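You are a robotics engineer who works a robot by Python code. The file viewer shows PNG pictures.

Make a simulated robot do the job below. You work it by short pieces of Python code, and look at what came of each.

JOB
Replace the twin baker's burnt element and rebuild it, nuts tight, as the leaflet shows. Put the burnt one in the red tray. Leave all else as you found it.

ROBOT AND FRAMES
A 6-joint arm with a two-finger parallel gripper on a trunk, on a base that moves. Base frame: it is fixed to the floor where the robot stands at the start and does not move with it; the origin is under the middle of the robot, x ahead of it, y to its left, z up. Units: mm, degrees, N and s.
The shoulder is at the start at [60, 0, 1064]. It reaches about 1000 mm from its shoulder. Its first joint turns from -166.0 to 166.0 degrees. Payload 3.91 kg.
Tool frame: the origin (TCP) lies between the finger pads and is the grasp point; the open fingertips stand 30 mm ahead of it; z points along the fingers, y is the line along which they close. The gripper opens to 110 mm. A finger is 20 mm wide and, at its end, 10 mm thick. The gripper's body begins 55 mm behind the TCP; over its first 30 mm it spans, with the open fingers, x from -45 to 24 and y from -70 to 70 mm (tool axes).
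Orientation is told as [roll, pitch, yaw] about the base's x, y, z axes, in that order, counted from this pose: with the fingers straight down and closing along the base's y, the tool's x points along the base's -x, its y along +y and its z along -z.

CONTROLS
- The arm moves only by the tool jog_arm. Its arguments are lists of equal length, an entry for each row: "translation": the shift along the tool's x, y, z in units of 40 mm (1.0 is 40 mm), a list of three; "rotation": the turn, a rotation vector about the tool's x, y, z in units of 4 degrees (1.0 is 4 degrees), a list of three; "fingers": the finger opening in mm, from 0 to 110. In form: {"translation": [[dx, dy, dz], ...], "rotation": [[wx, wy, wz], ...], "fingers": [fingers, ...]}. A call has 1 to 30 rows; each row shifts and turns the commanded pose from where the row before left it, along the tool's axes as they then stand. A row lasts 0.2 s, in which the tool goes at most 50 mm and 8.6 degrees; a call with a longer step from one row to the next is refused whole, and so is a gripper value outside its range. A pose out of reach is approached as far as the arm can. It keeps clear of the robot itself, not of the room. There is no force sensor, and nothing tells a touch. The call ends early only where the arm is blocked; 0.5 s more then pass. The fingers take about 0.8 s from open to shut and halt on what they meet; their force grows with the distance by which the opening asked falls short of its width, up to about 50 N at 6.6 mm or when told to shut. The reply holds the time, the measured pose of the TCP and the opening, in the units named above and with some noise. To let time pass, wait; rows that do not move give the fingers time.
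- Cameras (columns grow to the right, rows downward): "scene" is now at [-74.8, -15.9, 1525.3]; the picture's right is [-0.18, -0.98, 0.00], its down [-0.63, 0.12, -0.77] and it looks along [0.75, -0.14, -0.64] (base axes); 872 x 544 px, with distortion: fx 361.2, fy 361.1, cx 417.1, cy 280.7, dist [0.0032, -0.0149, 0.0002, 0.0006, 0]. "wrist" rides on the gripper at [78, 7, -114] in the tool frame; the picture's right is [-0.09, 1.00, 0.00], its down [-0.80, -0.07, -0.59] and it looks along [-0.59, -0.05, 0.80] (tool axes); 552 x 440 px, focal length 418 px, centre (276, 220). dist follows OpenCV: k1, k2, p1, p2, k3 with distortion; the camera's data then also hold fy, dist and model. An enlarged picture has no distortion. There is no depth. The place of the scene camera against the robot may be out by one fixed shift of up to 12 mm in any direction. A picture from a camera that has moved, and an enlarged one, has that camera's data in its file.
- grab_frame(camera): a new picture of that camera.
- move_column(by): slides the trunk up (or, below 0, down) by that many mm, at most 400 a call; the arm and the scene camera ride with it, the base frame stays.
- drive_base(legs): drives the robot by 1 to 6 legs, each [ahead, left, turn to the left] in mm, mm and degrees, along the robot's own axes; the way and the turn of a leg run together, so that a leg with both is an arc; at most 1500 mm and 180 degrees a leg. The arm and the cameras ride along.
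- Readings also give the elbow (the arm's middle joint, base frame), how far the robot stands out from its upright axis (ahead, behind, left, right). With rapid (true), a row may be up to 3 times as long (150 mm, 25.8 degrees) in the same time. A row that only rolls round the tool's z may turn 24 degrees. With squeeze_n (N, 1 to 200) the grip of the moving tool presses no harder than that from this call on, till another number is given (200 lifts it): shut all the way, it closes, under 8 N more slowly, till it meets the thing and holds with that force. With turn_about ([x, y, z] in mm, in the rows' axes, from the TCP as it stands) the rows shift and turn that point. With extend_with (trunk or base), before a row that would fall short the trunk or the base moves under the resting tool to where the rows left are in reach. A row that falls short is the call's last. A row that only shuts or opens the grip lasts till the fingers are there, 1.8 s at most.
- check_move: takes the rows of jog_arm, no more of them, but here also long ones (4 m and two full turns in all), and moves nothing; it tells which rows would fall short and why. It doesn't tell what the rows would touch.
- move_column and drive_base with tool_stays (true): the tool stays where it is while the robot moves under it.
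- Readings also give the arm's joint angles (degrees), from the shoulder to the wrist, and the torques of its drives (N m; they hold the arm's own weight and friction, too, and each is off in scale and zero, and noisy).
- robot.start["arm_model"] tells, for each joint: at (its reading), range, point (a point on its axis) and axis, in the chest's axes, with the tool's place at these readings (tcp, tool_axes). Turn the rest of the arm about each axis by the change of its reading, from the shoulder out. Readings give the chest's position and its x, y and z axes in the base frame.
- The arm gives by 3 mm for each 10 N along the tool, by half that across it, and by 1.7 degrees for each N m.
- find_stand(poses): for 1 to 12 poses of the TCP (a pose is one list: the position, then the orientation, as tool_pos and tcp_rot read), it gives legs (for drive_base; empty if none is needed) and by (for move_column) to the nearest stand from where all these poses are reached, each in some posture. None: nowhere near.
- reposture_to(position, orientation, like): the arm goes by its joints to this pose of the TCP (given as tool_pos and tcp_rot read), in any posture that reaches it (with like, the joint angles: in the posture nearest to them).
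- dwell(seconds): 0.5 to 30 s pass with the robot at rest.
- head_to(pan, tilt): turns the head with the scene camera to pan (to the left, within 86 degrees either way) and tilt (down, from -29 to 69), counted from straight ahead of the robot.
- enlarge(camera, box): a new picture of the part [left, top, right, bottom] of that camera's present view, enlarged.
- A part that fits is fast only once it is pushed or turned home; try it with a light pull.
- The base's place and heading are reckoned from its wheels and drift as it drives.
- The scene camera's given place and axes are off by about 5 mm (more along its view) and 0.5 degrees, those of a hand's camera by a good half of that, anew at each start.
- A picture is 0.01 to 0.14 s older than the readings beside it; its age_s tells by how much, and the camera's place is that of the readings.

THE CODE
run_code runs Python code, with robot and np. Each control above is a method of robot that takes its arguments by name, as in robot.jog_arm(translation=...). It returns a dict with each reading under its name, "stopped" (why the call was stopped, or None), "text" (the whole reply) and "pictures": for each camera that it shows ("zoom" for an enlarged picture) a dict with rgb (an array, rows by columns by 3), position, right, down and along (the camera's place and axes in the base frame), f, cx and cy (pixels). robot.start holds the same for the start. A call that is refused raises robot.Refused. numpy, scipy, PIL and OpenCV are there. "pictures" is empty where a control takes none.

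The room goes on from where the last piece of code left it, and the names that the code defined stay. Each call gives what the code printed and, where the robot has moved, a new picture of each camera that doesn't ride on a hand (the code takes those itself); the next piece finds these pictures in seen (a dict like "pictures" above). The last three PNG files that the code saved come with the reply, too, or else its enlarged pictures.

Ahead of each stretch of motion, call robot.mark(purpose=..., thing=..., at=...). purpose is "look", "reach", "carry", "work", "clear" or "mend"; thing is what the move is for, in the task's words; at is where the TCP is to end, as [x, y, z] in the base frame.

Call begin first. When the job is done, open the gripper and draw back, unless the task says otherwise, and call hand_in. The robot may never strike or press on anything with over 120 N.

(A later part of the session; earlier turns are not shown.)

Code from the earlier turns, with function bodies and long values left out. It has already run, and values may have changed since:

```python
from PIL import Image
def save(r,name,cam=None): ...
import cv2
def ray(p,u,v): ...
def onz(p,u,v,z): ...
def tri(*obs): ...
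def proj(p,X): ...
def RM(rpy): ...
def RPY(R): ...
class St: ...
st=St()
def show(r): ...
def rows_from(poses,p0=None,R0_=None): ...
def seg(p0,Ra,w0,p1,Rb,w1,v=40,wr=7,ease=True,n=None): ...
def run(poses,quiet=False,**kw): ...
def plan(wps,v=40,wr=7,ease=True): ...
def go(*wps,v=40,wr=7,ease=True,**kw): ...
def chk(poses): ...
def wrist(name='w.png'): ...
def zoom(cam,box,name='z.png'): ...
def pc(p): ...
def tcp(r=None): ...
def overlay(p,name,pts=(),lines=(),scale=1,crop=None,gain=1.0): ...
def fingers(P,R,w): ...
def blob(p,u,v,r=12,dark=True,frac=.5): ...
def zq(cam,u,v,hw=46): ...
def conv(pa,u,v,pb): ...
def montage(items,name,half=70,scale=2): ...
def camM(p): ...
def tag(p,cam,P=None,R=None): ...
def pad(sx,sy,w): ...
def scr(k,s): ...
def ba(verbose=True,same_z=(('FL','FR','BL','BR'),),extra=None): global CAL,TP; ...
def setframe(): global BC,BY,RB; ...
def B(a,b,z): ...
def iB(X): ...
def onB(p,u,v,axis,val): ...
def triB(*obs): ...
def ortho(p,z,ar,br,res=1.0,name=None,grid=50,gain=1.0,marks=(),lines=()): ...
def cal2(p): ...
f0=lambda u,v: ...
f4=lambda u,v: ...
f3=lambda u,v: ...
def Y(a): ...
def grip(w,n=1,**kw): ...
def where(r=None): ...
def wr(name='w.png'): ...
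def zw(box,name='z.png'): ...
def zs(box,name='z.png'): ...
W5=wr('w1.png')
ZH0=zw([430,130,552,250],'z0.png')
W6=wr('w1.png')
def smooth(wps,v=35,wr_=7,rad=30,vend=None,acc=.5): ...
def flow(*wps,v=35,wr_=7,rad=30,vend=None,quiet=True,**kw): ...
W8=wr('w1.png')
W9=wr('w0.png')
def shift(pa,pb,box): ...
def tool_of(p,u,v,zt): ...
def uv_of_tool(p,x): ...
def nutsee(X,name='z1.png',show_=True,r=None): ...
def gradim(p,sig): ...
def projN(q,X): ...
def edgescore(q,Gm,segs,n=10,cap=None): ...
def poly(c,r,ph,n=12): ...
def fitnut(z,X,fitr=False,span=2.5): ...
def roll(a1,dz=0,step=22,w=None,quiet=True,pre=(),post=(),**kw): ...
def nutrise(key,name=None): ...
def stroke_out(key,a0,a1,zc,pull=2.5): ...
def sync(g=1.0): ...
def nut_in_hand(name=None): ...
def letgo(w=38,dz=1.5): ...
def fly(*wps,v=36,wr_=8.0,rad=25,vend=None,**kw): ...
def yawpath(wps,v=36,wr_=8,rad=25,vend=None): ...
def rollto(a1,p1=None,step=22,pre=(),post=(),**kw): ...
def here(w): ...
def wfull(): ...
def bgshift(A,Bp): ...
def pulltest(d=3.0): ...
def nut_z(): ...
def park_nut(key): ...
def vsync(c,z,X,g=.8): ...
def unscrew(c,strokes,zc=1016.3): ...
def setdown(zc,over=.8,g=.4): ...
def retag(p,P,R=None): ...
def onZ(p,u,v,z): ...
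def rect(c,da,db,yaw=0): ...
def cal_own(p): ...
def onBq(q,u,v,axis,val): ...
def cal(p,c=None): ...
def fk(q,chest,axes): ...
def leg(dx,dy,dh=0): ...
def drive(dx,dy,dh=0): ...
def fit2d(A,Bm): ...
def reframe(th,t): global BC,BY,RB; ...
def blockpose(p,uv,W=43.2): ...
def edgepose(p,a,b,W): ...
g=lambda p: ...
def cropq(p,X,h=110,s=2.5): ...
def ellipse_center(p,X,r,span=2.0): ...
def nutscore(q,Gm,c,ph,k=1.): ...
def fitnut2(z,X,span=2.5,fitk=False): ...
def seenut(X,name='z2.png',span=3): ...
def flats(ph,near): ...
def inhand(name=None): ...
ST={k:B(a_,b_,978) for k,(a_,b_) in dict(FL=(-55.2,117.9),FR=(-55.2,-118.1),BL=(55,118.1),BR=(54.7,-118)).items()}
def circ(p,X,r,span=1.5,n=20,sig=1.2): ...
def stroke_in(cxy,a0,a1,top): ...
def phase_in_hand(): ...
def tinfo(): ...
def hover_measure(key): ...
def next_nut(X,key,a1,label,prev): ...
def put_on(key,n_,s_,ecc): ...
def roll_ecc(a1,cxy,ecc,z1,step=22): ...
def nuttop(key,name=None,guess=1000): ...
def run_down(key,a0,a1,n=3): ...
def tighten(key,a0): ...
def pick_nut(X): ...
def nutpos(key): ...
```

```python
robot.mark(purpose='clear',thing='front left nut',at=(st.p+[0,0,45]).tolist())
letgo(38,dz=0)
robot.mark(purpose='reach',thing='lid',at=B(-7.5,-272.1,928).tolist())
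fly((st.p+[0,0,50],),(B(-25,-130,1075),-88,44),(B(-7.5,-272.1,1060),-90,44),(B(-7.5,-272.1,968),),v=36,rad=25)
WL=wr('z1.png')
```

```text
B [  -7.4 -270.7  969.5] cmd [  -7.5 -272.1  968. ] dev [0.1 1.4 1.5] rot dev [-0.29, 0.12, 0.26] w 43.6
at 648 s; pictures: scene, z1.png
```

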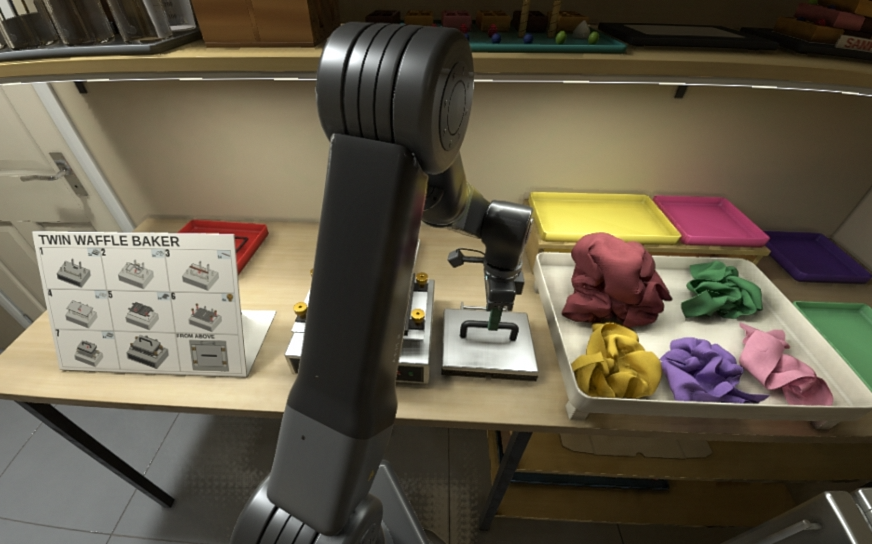

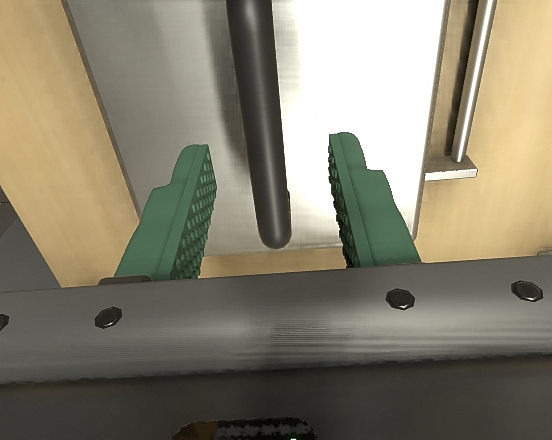

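```python
def rel(p,u,v,z): 
    X=onB(p,u,v,'z',z);return X,p['R'].T@(B(*X)-p['P'])
za=zw([410,130,500,202],'z1.png')
Image.fromarray(W9['rgb'][170:242,440:530]).resize((552,440),Image.BICUBIC).save('z2.png')
for z in (870,880):
    print(rel(W8,514,212,z),rel(W9,514,212,z),rel(WL,477,169.5,z))
o1=ortho(W9,924,(-40,30),(-340,-200),.25,None,0,1) if False else None
```

```text
(array([ 112.4, -318.7,  870. ]), array([-55.2, 118. ,  58.2])) (array([ 111.4, -317.5,  870. ]), array([-53.8, 116.9,  56.4])) (array([ 107.8, -324.7,  870. ]), array([-54.1, 115.2,  99.6]))
(array([ 105.9, -311.1,  880. ]), array([-47.5, 111.7,  48.2])) (array([ 105. , -309.9,  880. ]), array([-46.1, 110.5,  46.4])) (array([ 102.8, -318.5,  880. ]), array([-47.8, 110.2,  89.6]))
at 648 s; pictures: z1.png, z2.png
```

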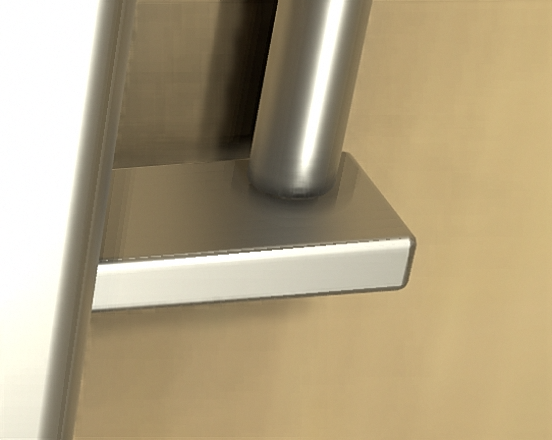

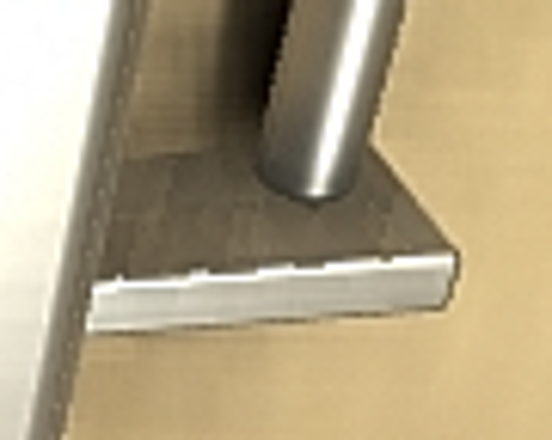

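```python
fly((B(-8.9,-272.1,950),),(B(-8.9,-272.1,927.5),),v=14,rad=5)
run([here(0)],quiet=True);where()
WG=wr('z1.png');ZG=zw([430,130,552,250],'z2.png')
print(shift(W8,WG,[440,170,530,242]) if True else None)
```

```text
B [  -9.  -271.5  928.4] cmd [  -8.9 -272.1  927.5] dev [-0.1  0.6  0.9] rot dev [-0.29, 0.12, 0.26] w 43.6
  B [  -9.9 -272.5  928.3] cmd [  -8.9 -272.1  927.5] dev [-1.  -0.4  0.8] rot dev [-0.1, 0.01, -0.04] w 15.9
[1.49, -3.8, 0.98]
at 651 s; pictures: scene, z1.png, z2.png
```

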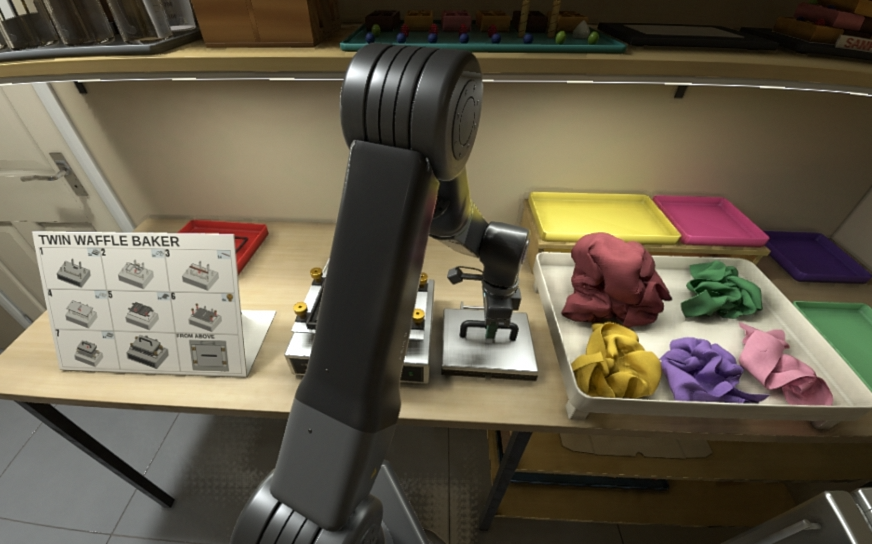

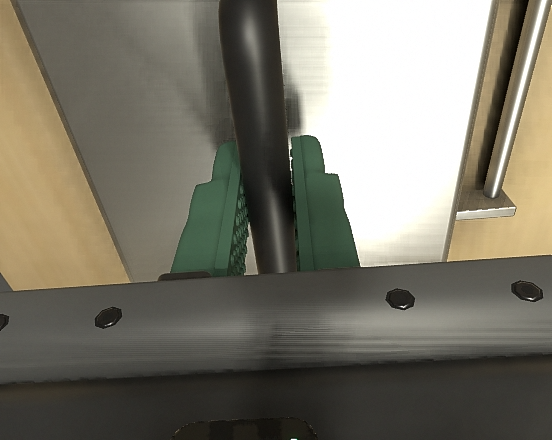

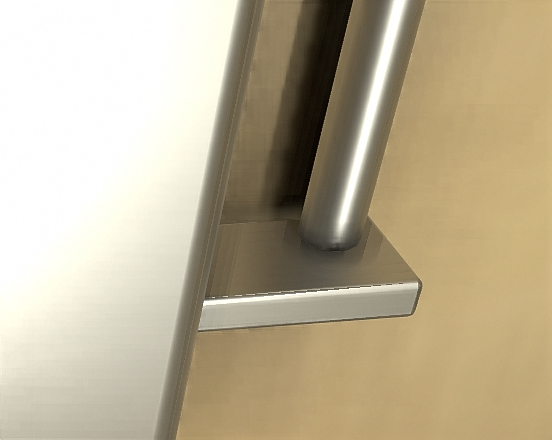

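```python
robot.mark(purpose='carry',thing='lid',at=B(0,-1,1058).tolist())
fly((B(-8.9,-272.1,1116),),(B(0,-1.5,1116),),(B(0,-1.5,1098),),v=28,rad=18)
WH=wr('z1.png');ZH=zw([430,130,552,250],'z2.png');zs([270,225,460,365],'z3.png')
```

```text
B [  -0.5   -0.6 1098.8] cmd [   0.    -1.5 1098. ] dev [-0.5  0.9  0.8] rot dev [-0.31, -0.08, -0.04] w 15.9
at 656 s; pictures: scene, z1.png, z2.png, z3.png
```

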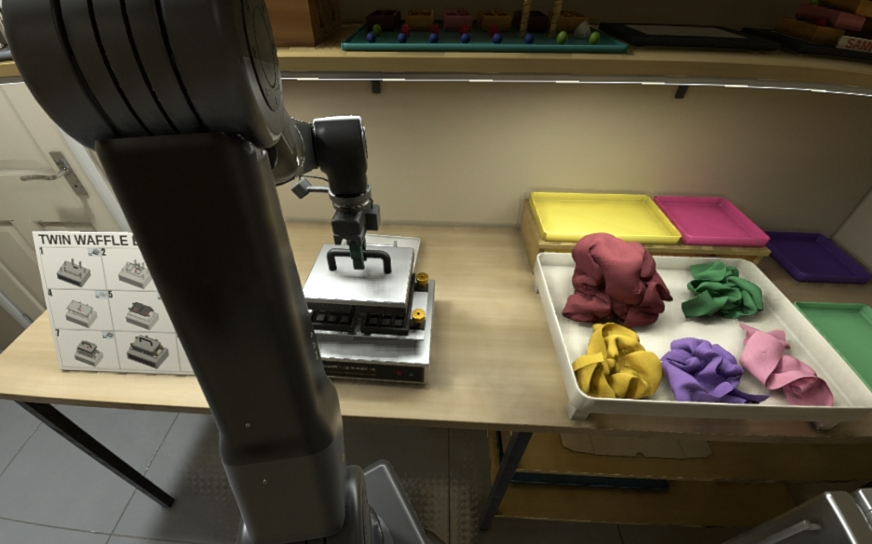

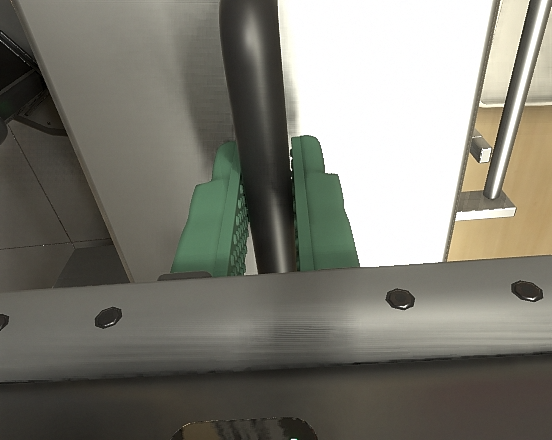

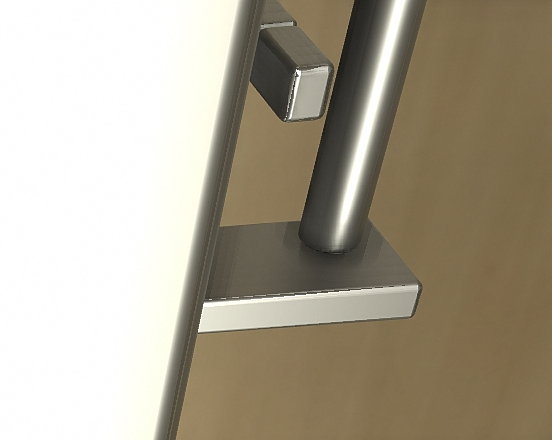

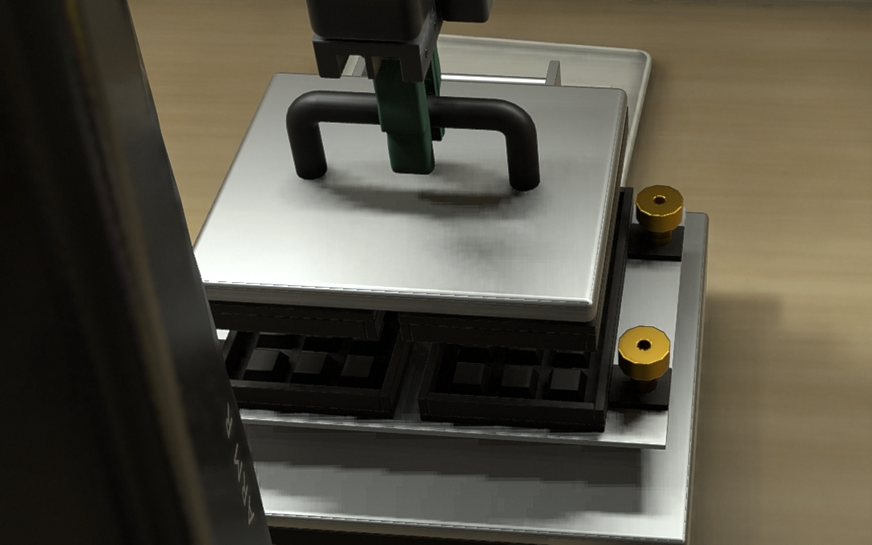

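```python
def rel2(p,u,v,z):
    X=onB(p,u,v,'z',z);return X-iB(p['P'])
zb0=1059.3-928.4+876
for zp,zb in((1003,1007),(1003,1003),(1006,1007)):
    pr0=onB(ZH0,432,243,'z',zp);br0=onB(ZH0,413,294,'z',zb)
    dz=ZH['P'][2]-1059.3
    pr1=onB(ZH,310,93,'z',zp);br1=onB(ZH,421,283,'z',zb+dz)
    print('seated br-pr',br0-pr0,'now',br1-pr1,' move',(br0-pr0)-(br1-pr1), pr0,pr1)
Image.fromarray(np.hstack([cv2.resize(ZH0['rgb'][190:320,370:490],None,fx=4,fy=4,interpolation=cv2.INTER_CUBIC),cv2.resize(ZH['rgb'][30:160,250:370],None,fx=4,fy=4,interpolation=cv2.INTER_CUBIC)])).save('z1.png')
```

```text
seated br-pr [-2.9 -5.2  4. ] now [-1.9 -4.8 43.5]  move [ -1.   -0.5 -39.5] [ 117.7  -36.8 1003. ] [ 116.5  -44.4 1003. ]
seated br-pr [-0.3 -8.3  0. ] now [ 0.6 -7.8 39.5]  move [ -1.   -0.5 -39.5] [ 117.7  -36.8 1003. ] [ 116.5  -44.4 1003. ]
seated br-pr [-1.  -7.4  1. ] now [-0.4 -6.5 40.5]  move [ -0.6  -0.9 -39.5] [ 115.8  -34.7 1006. ] [ 114.9  -42.6 1006. ]
at 656 s; pictures: z1.png
```

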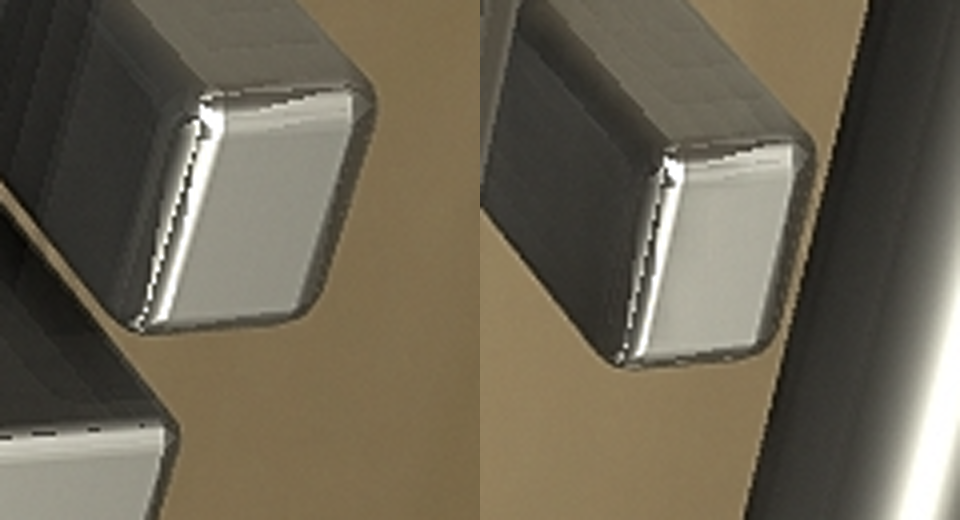

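```python
go((B(-0.8,-1.9,1081),None,None,6),quiet=True);where()
WH=wr('z1.png');ZH=zw([430,130,552,250],'z2.png');zs([270,225,460,365],'z3.png')
```

```text
B [  -0.7   -0.4 1080.1] cmd [  -0.8   -1.9 1081. ] dev [ 0.1  1.5 -0.9] rot dev [-0.31, -0.08, -0.04] w 15.9
at 658 s; pictures: scene, z1.png, z2.png, z3.png
```

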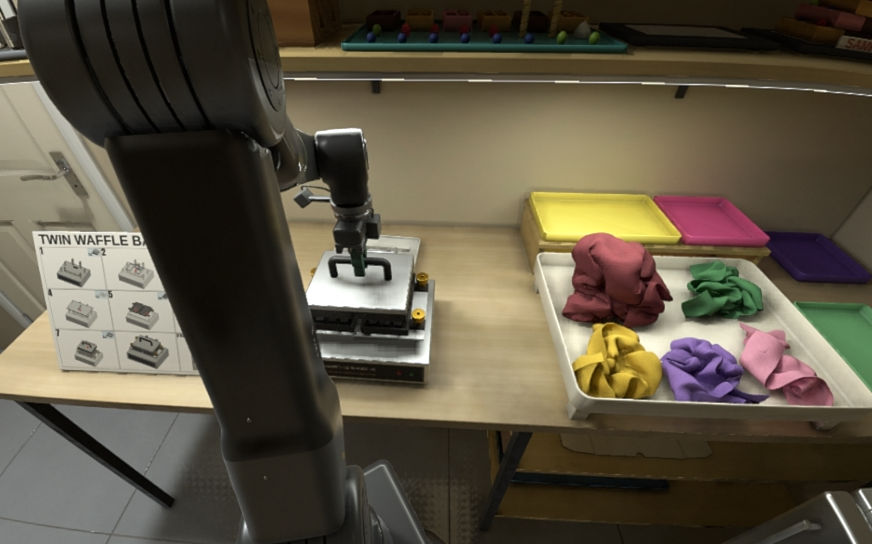

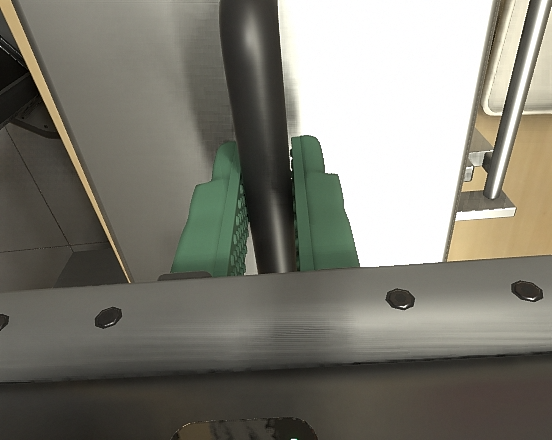

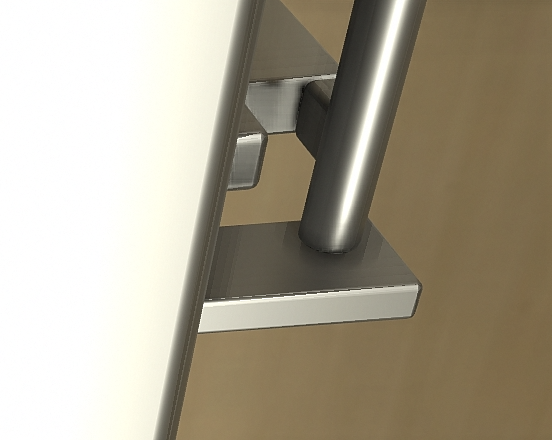

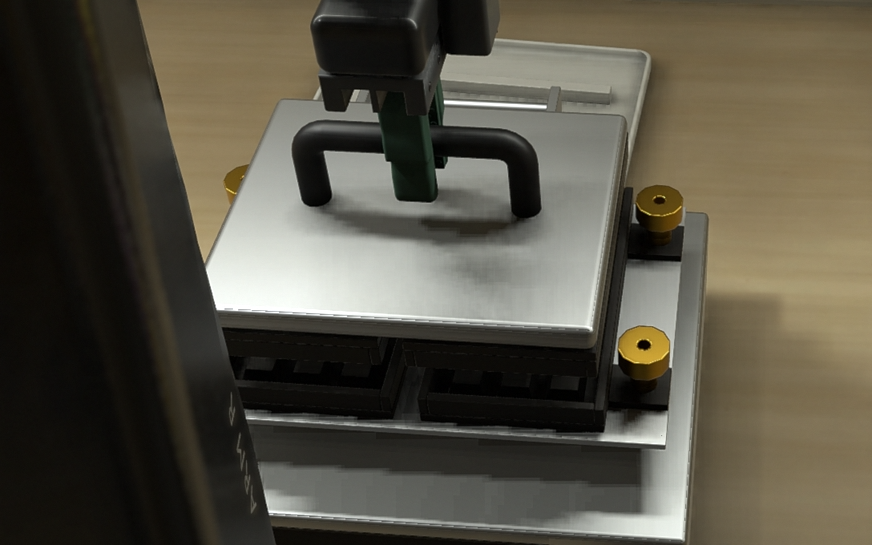

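```python
for zp,zb in ((1003,1007),(1003,1003),(1006,1007)):
    pr0=.5*(onB(ZH0,331,222,'z',zp)+onB(ZH0,320,279,'z',zp));br0=onB(ZH0,413,294,'z',zb)
    dz=ZH['P'][2]-1059.3+.5
    pr1=.5*(onB(ZH,267,135,'z',zp)+onB(ZH,257,187,'z',zp));br1=onB(ZH,421,283,'z',zb+dz)
    print('seated br-pr',br0-pr0,'now',br1-pr1,' move',(br0-pr0)-(br1-pr1), pr0,pr1)
# rod axis against the slot
for zr in (986,989,992):
    r0=.5*(onB(ZH0,330,110,'z',zr)+onB(ZH0,389,110,'z',zr));r1=.5*(onB(ZH,330,110,'z',zr+dz)+onB(ZH,394,110,'z',zr+dz))
    print(zr,r0[0]-onB(ZH0,331,222,'z',1003)[0],r1[0]-onB(ZH,267,135,'z',1003)[0])
print('slot',onB(ZH0,413,220,'z',1003)[0]-onB(ZH0,331,222,'z',1003)[0])
```

```text
seated br-pr [10.9 -5.1  4. ] now [12.  -4.7 25.3]  move [ -1.1  -0.4 -21.3] [ 103.9  -37.  1003. ] [ 102.   -43.8 1003. ]
seated br-pr [13.5 -8.2  0. ] now [14.6 -7.8 21.3]  move [ -1.1  -0.3 -21.3] [ 103.9  -37.  1003. ] [ 102.   -43.8 1003. ]
seated br-pr [12.6 -7.2  1. ] now [13.5 -6.7 22.3]  move [ -0.9  -0.6 -21.3] [ 102.2  -34.8 1006. ] [ 100.5  -41.9 1006. ]
986 9.283786416206894 10.149579708397127
989 7.5990063190984785 8.473841824173192
992 5.914226221990049 6.798103939949243
slot 10.679941365550363
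at 658 s; pictures: none, as the robot has not moved
```

```python
tq0=np.array(st.last['joint torques'])
go((B(-2.0,-2.3,1080),None,None,1.5),(B(-2.0,-2.3,1070),None,None,3),(B(-1.6,-2.3,1057),None,None,4),ease=False,quiet=True);where();print(np.array(st.last['joint torques'])-tq0)
WH=wr('z1.png');ZH=zw([430,130,552,250],'z2.png');zs([270,225,460,365],'z3.png')
```

```text
B [  -0.7   -1.5 1057.5] cmd [  -1.6   -2.3 1057. ] dev [0.9 0.8 0.5] rot dev [-0.31, -0.18, -0.04] w 15.9
[ 0.3  1.  -0.1  2.3  0.1  0.4  0. ]
at 660 s; pictures: scene, z1.png, z2.png, z3.png
```

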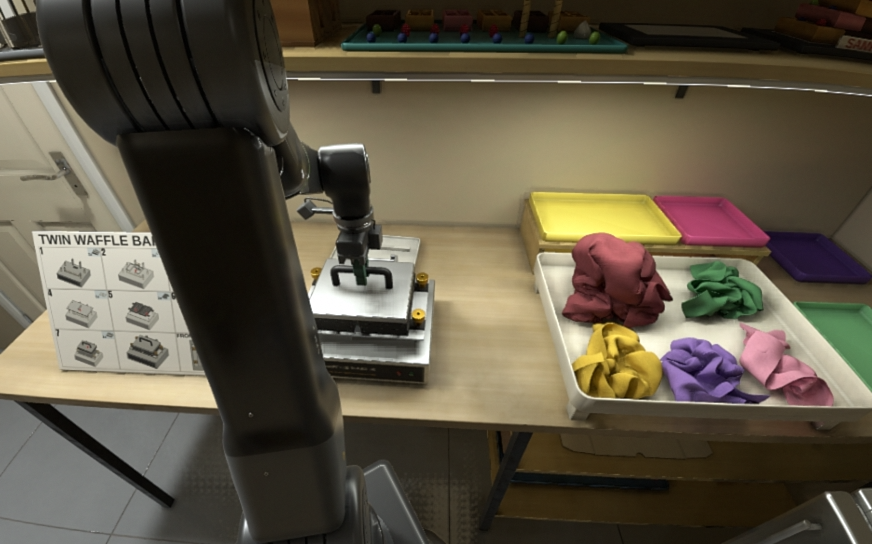

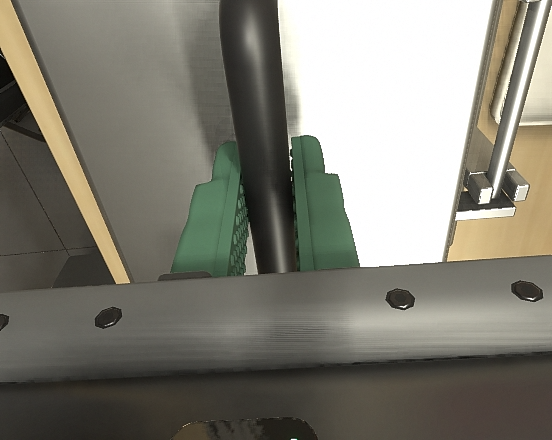

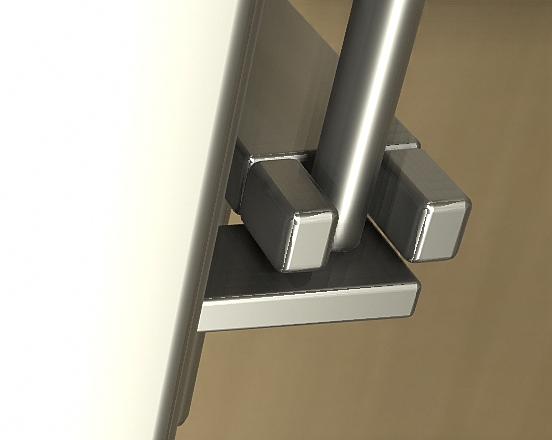

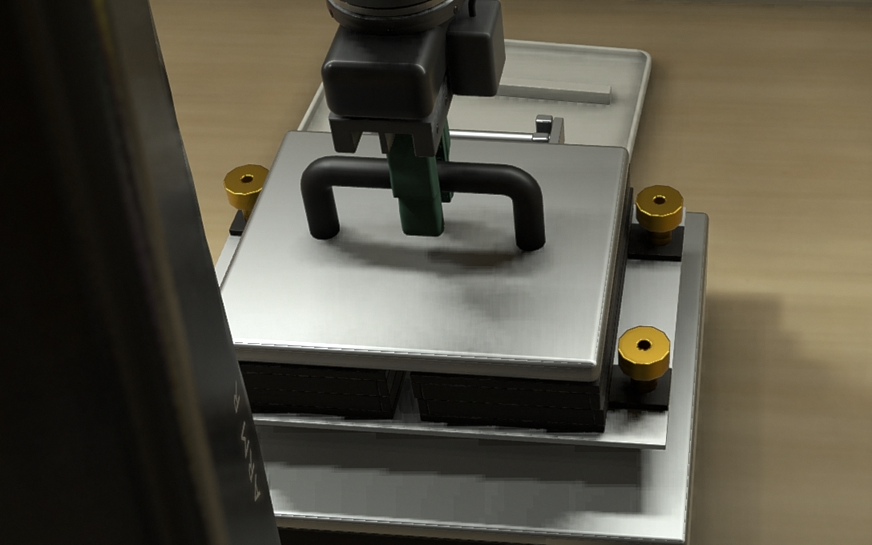

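```python
go((st.p+[0,0,-1.5],None,None,2),ease=False,quiet=True);where()
robot.mark(purpose='clear',thing='lid',at=B(-70,100,1175).tolist())
letgo(50,dz=0);where();ZR=zw([430,130,552,250],'z2.png')
fly((st.p+[0,0,75],),(B(-70,100,1175),-90,70),v=32,rad=25)
WF=wr('z1.png');zs([270,225,460,395],'z3.png')
```

```text
B [  -0.5   -1.6 1057.3] cmd [  -1.6   -2.3 1055.5] dev [1.1 0.7 1.8] rot dev [-0.31, -0.08, -0.04] w 15.9
  B [  -2.8   -0.7 1054.9] cmd [  -1.6   -2.3 1055.5] dev [-1.2  1.6 -0.6] rot dev [-0.19, 0.11, -0.04] w 49.7
  B [ -70.6  101.3 1173.6] cmd [ -70.  100. 1175.] dev [-0.6  1.3 -1.4] rot dev [-0.12, -0.29, -0.04] w 69.5
at 664 s; pictures: scene, z2.png, z1.png, z3.png
```

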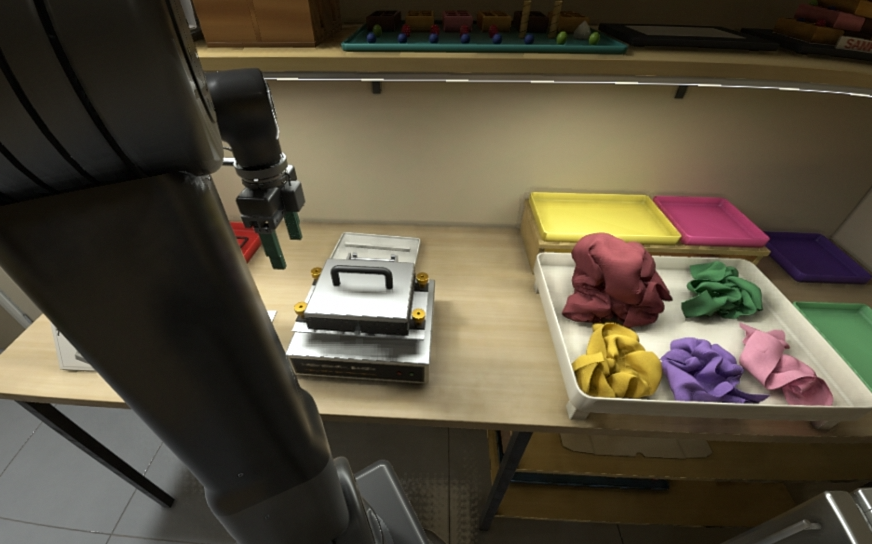

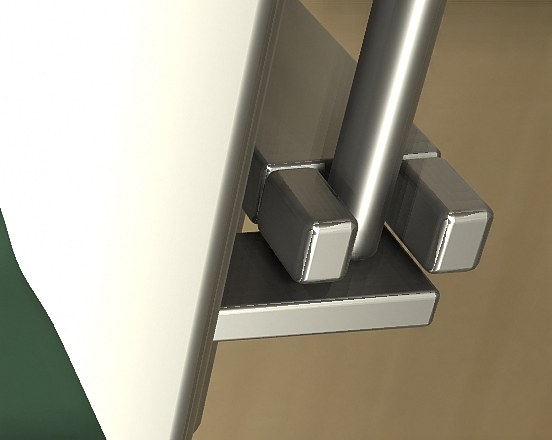

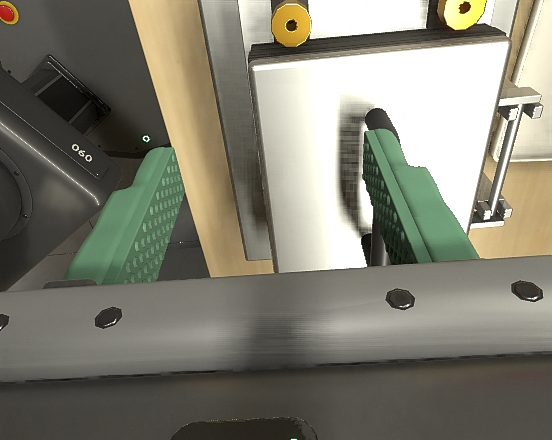

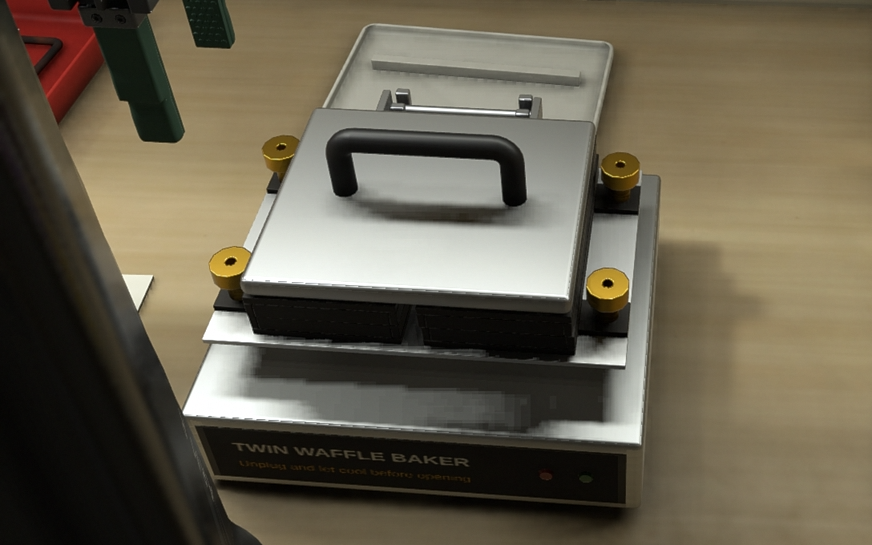

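```python
for k in ST: print(k,nuttop(k,None,997))
zw([440,70,552,240],'z1.png');zs([200,205,290,275],'z2.png')
Image.fromarray(robot.start['pictures']['scene']['rgb']).save('z3.png')
```

```text
FL [-55.2 118.1 997.7]
FR [ -55.2 -118.   997. ]
BL [ 55.  118.2 997.5]
BR [  54.7 -117.9  997.5]
at 664 s; pictures: z1.png, z2.png, z3.png
```

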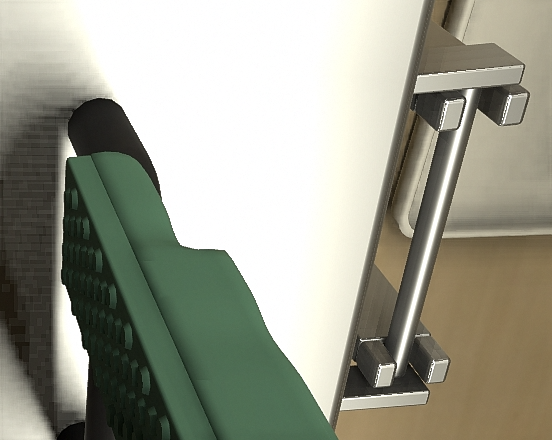

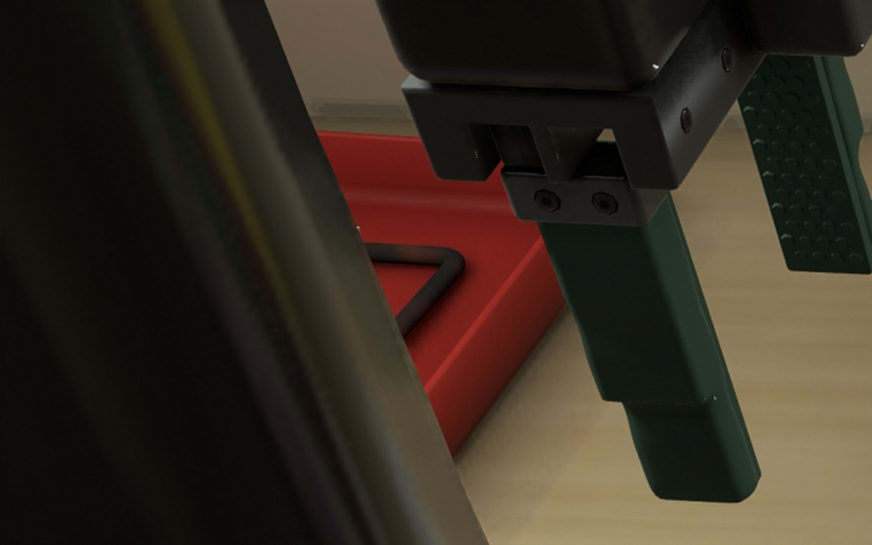

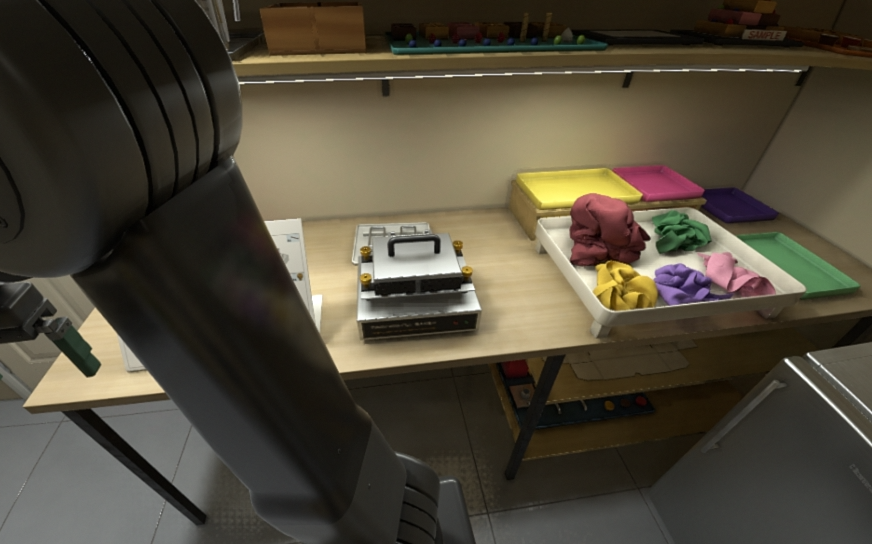

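Request:
hand_in()

```text
Handed in.
```

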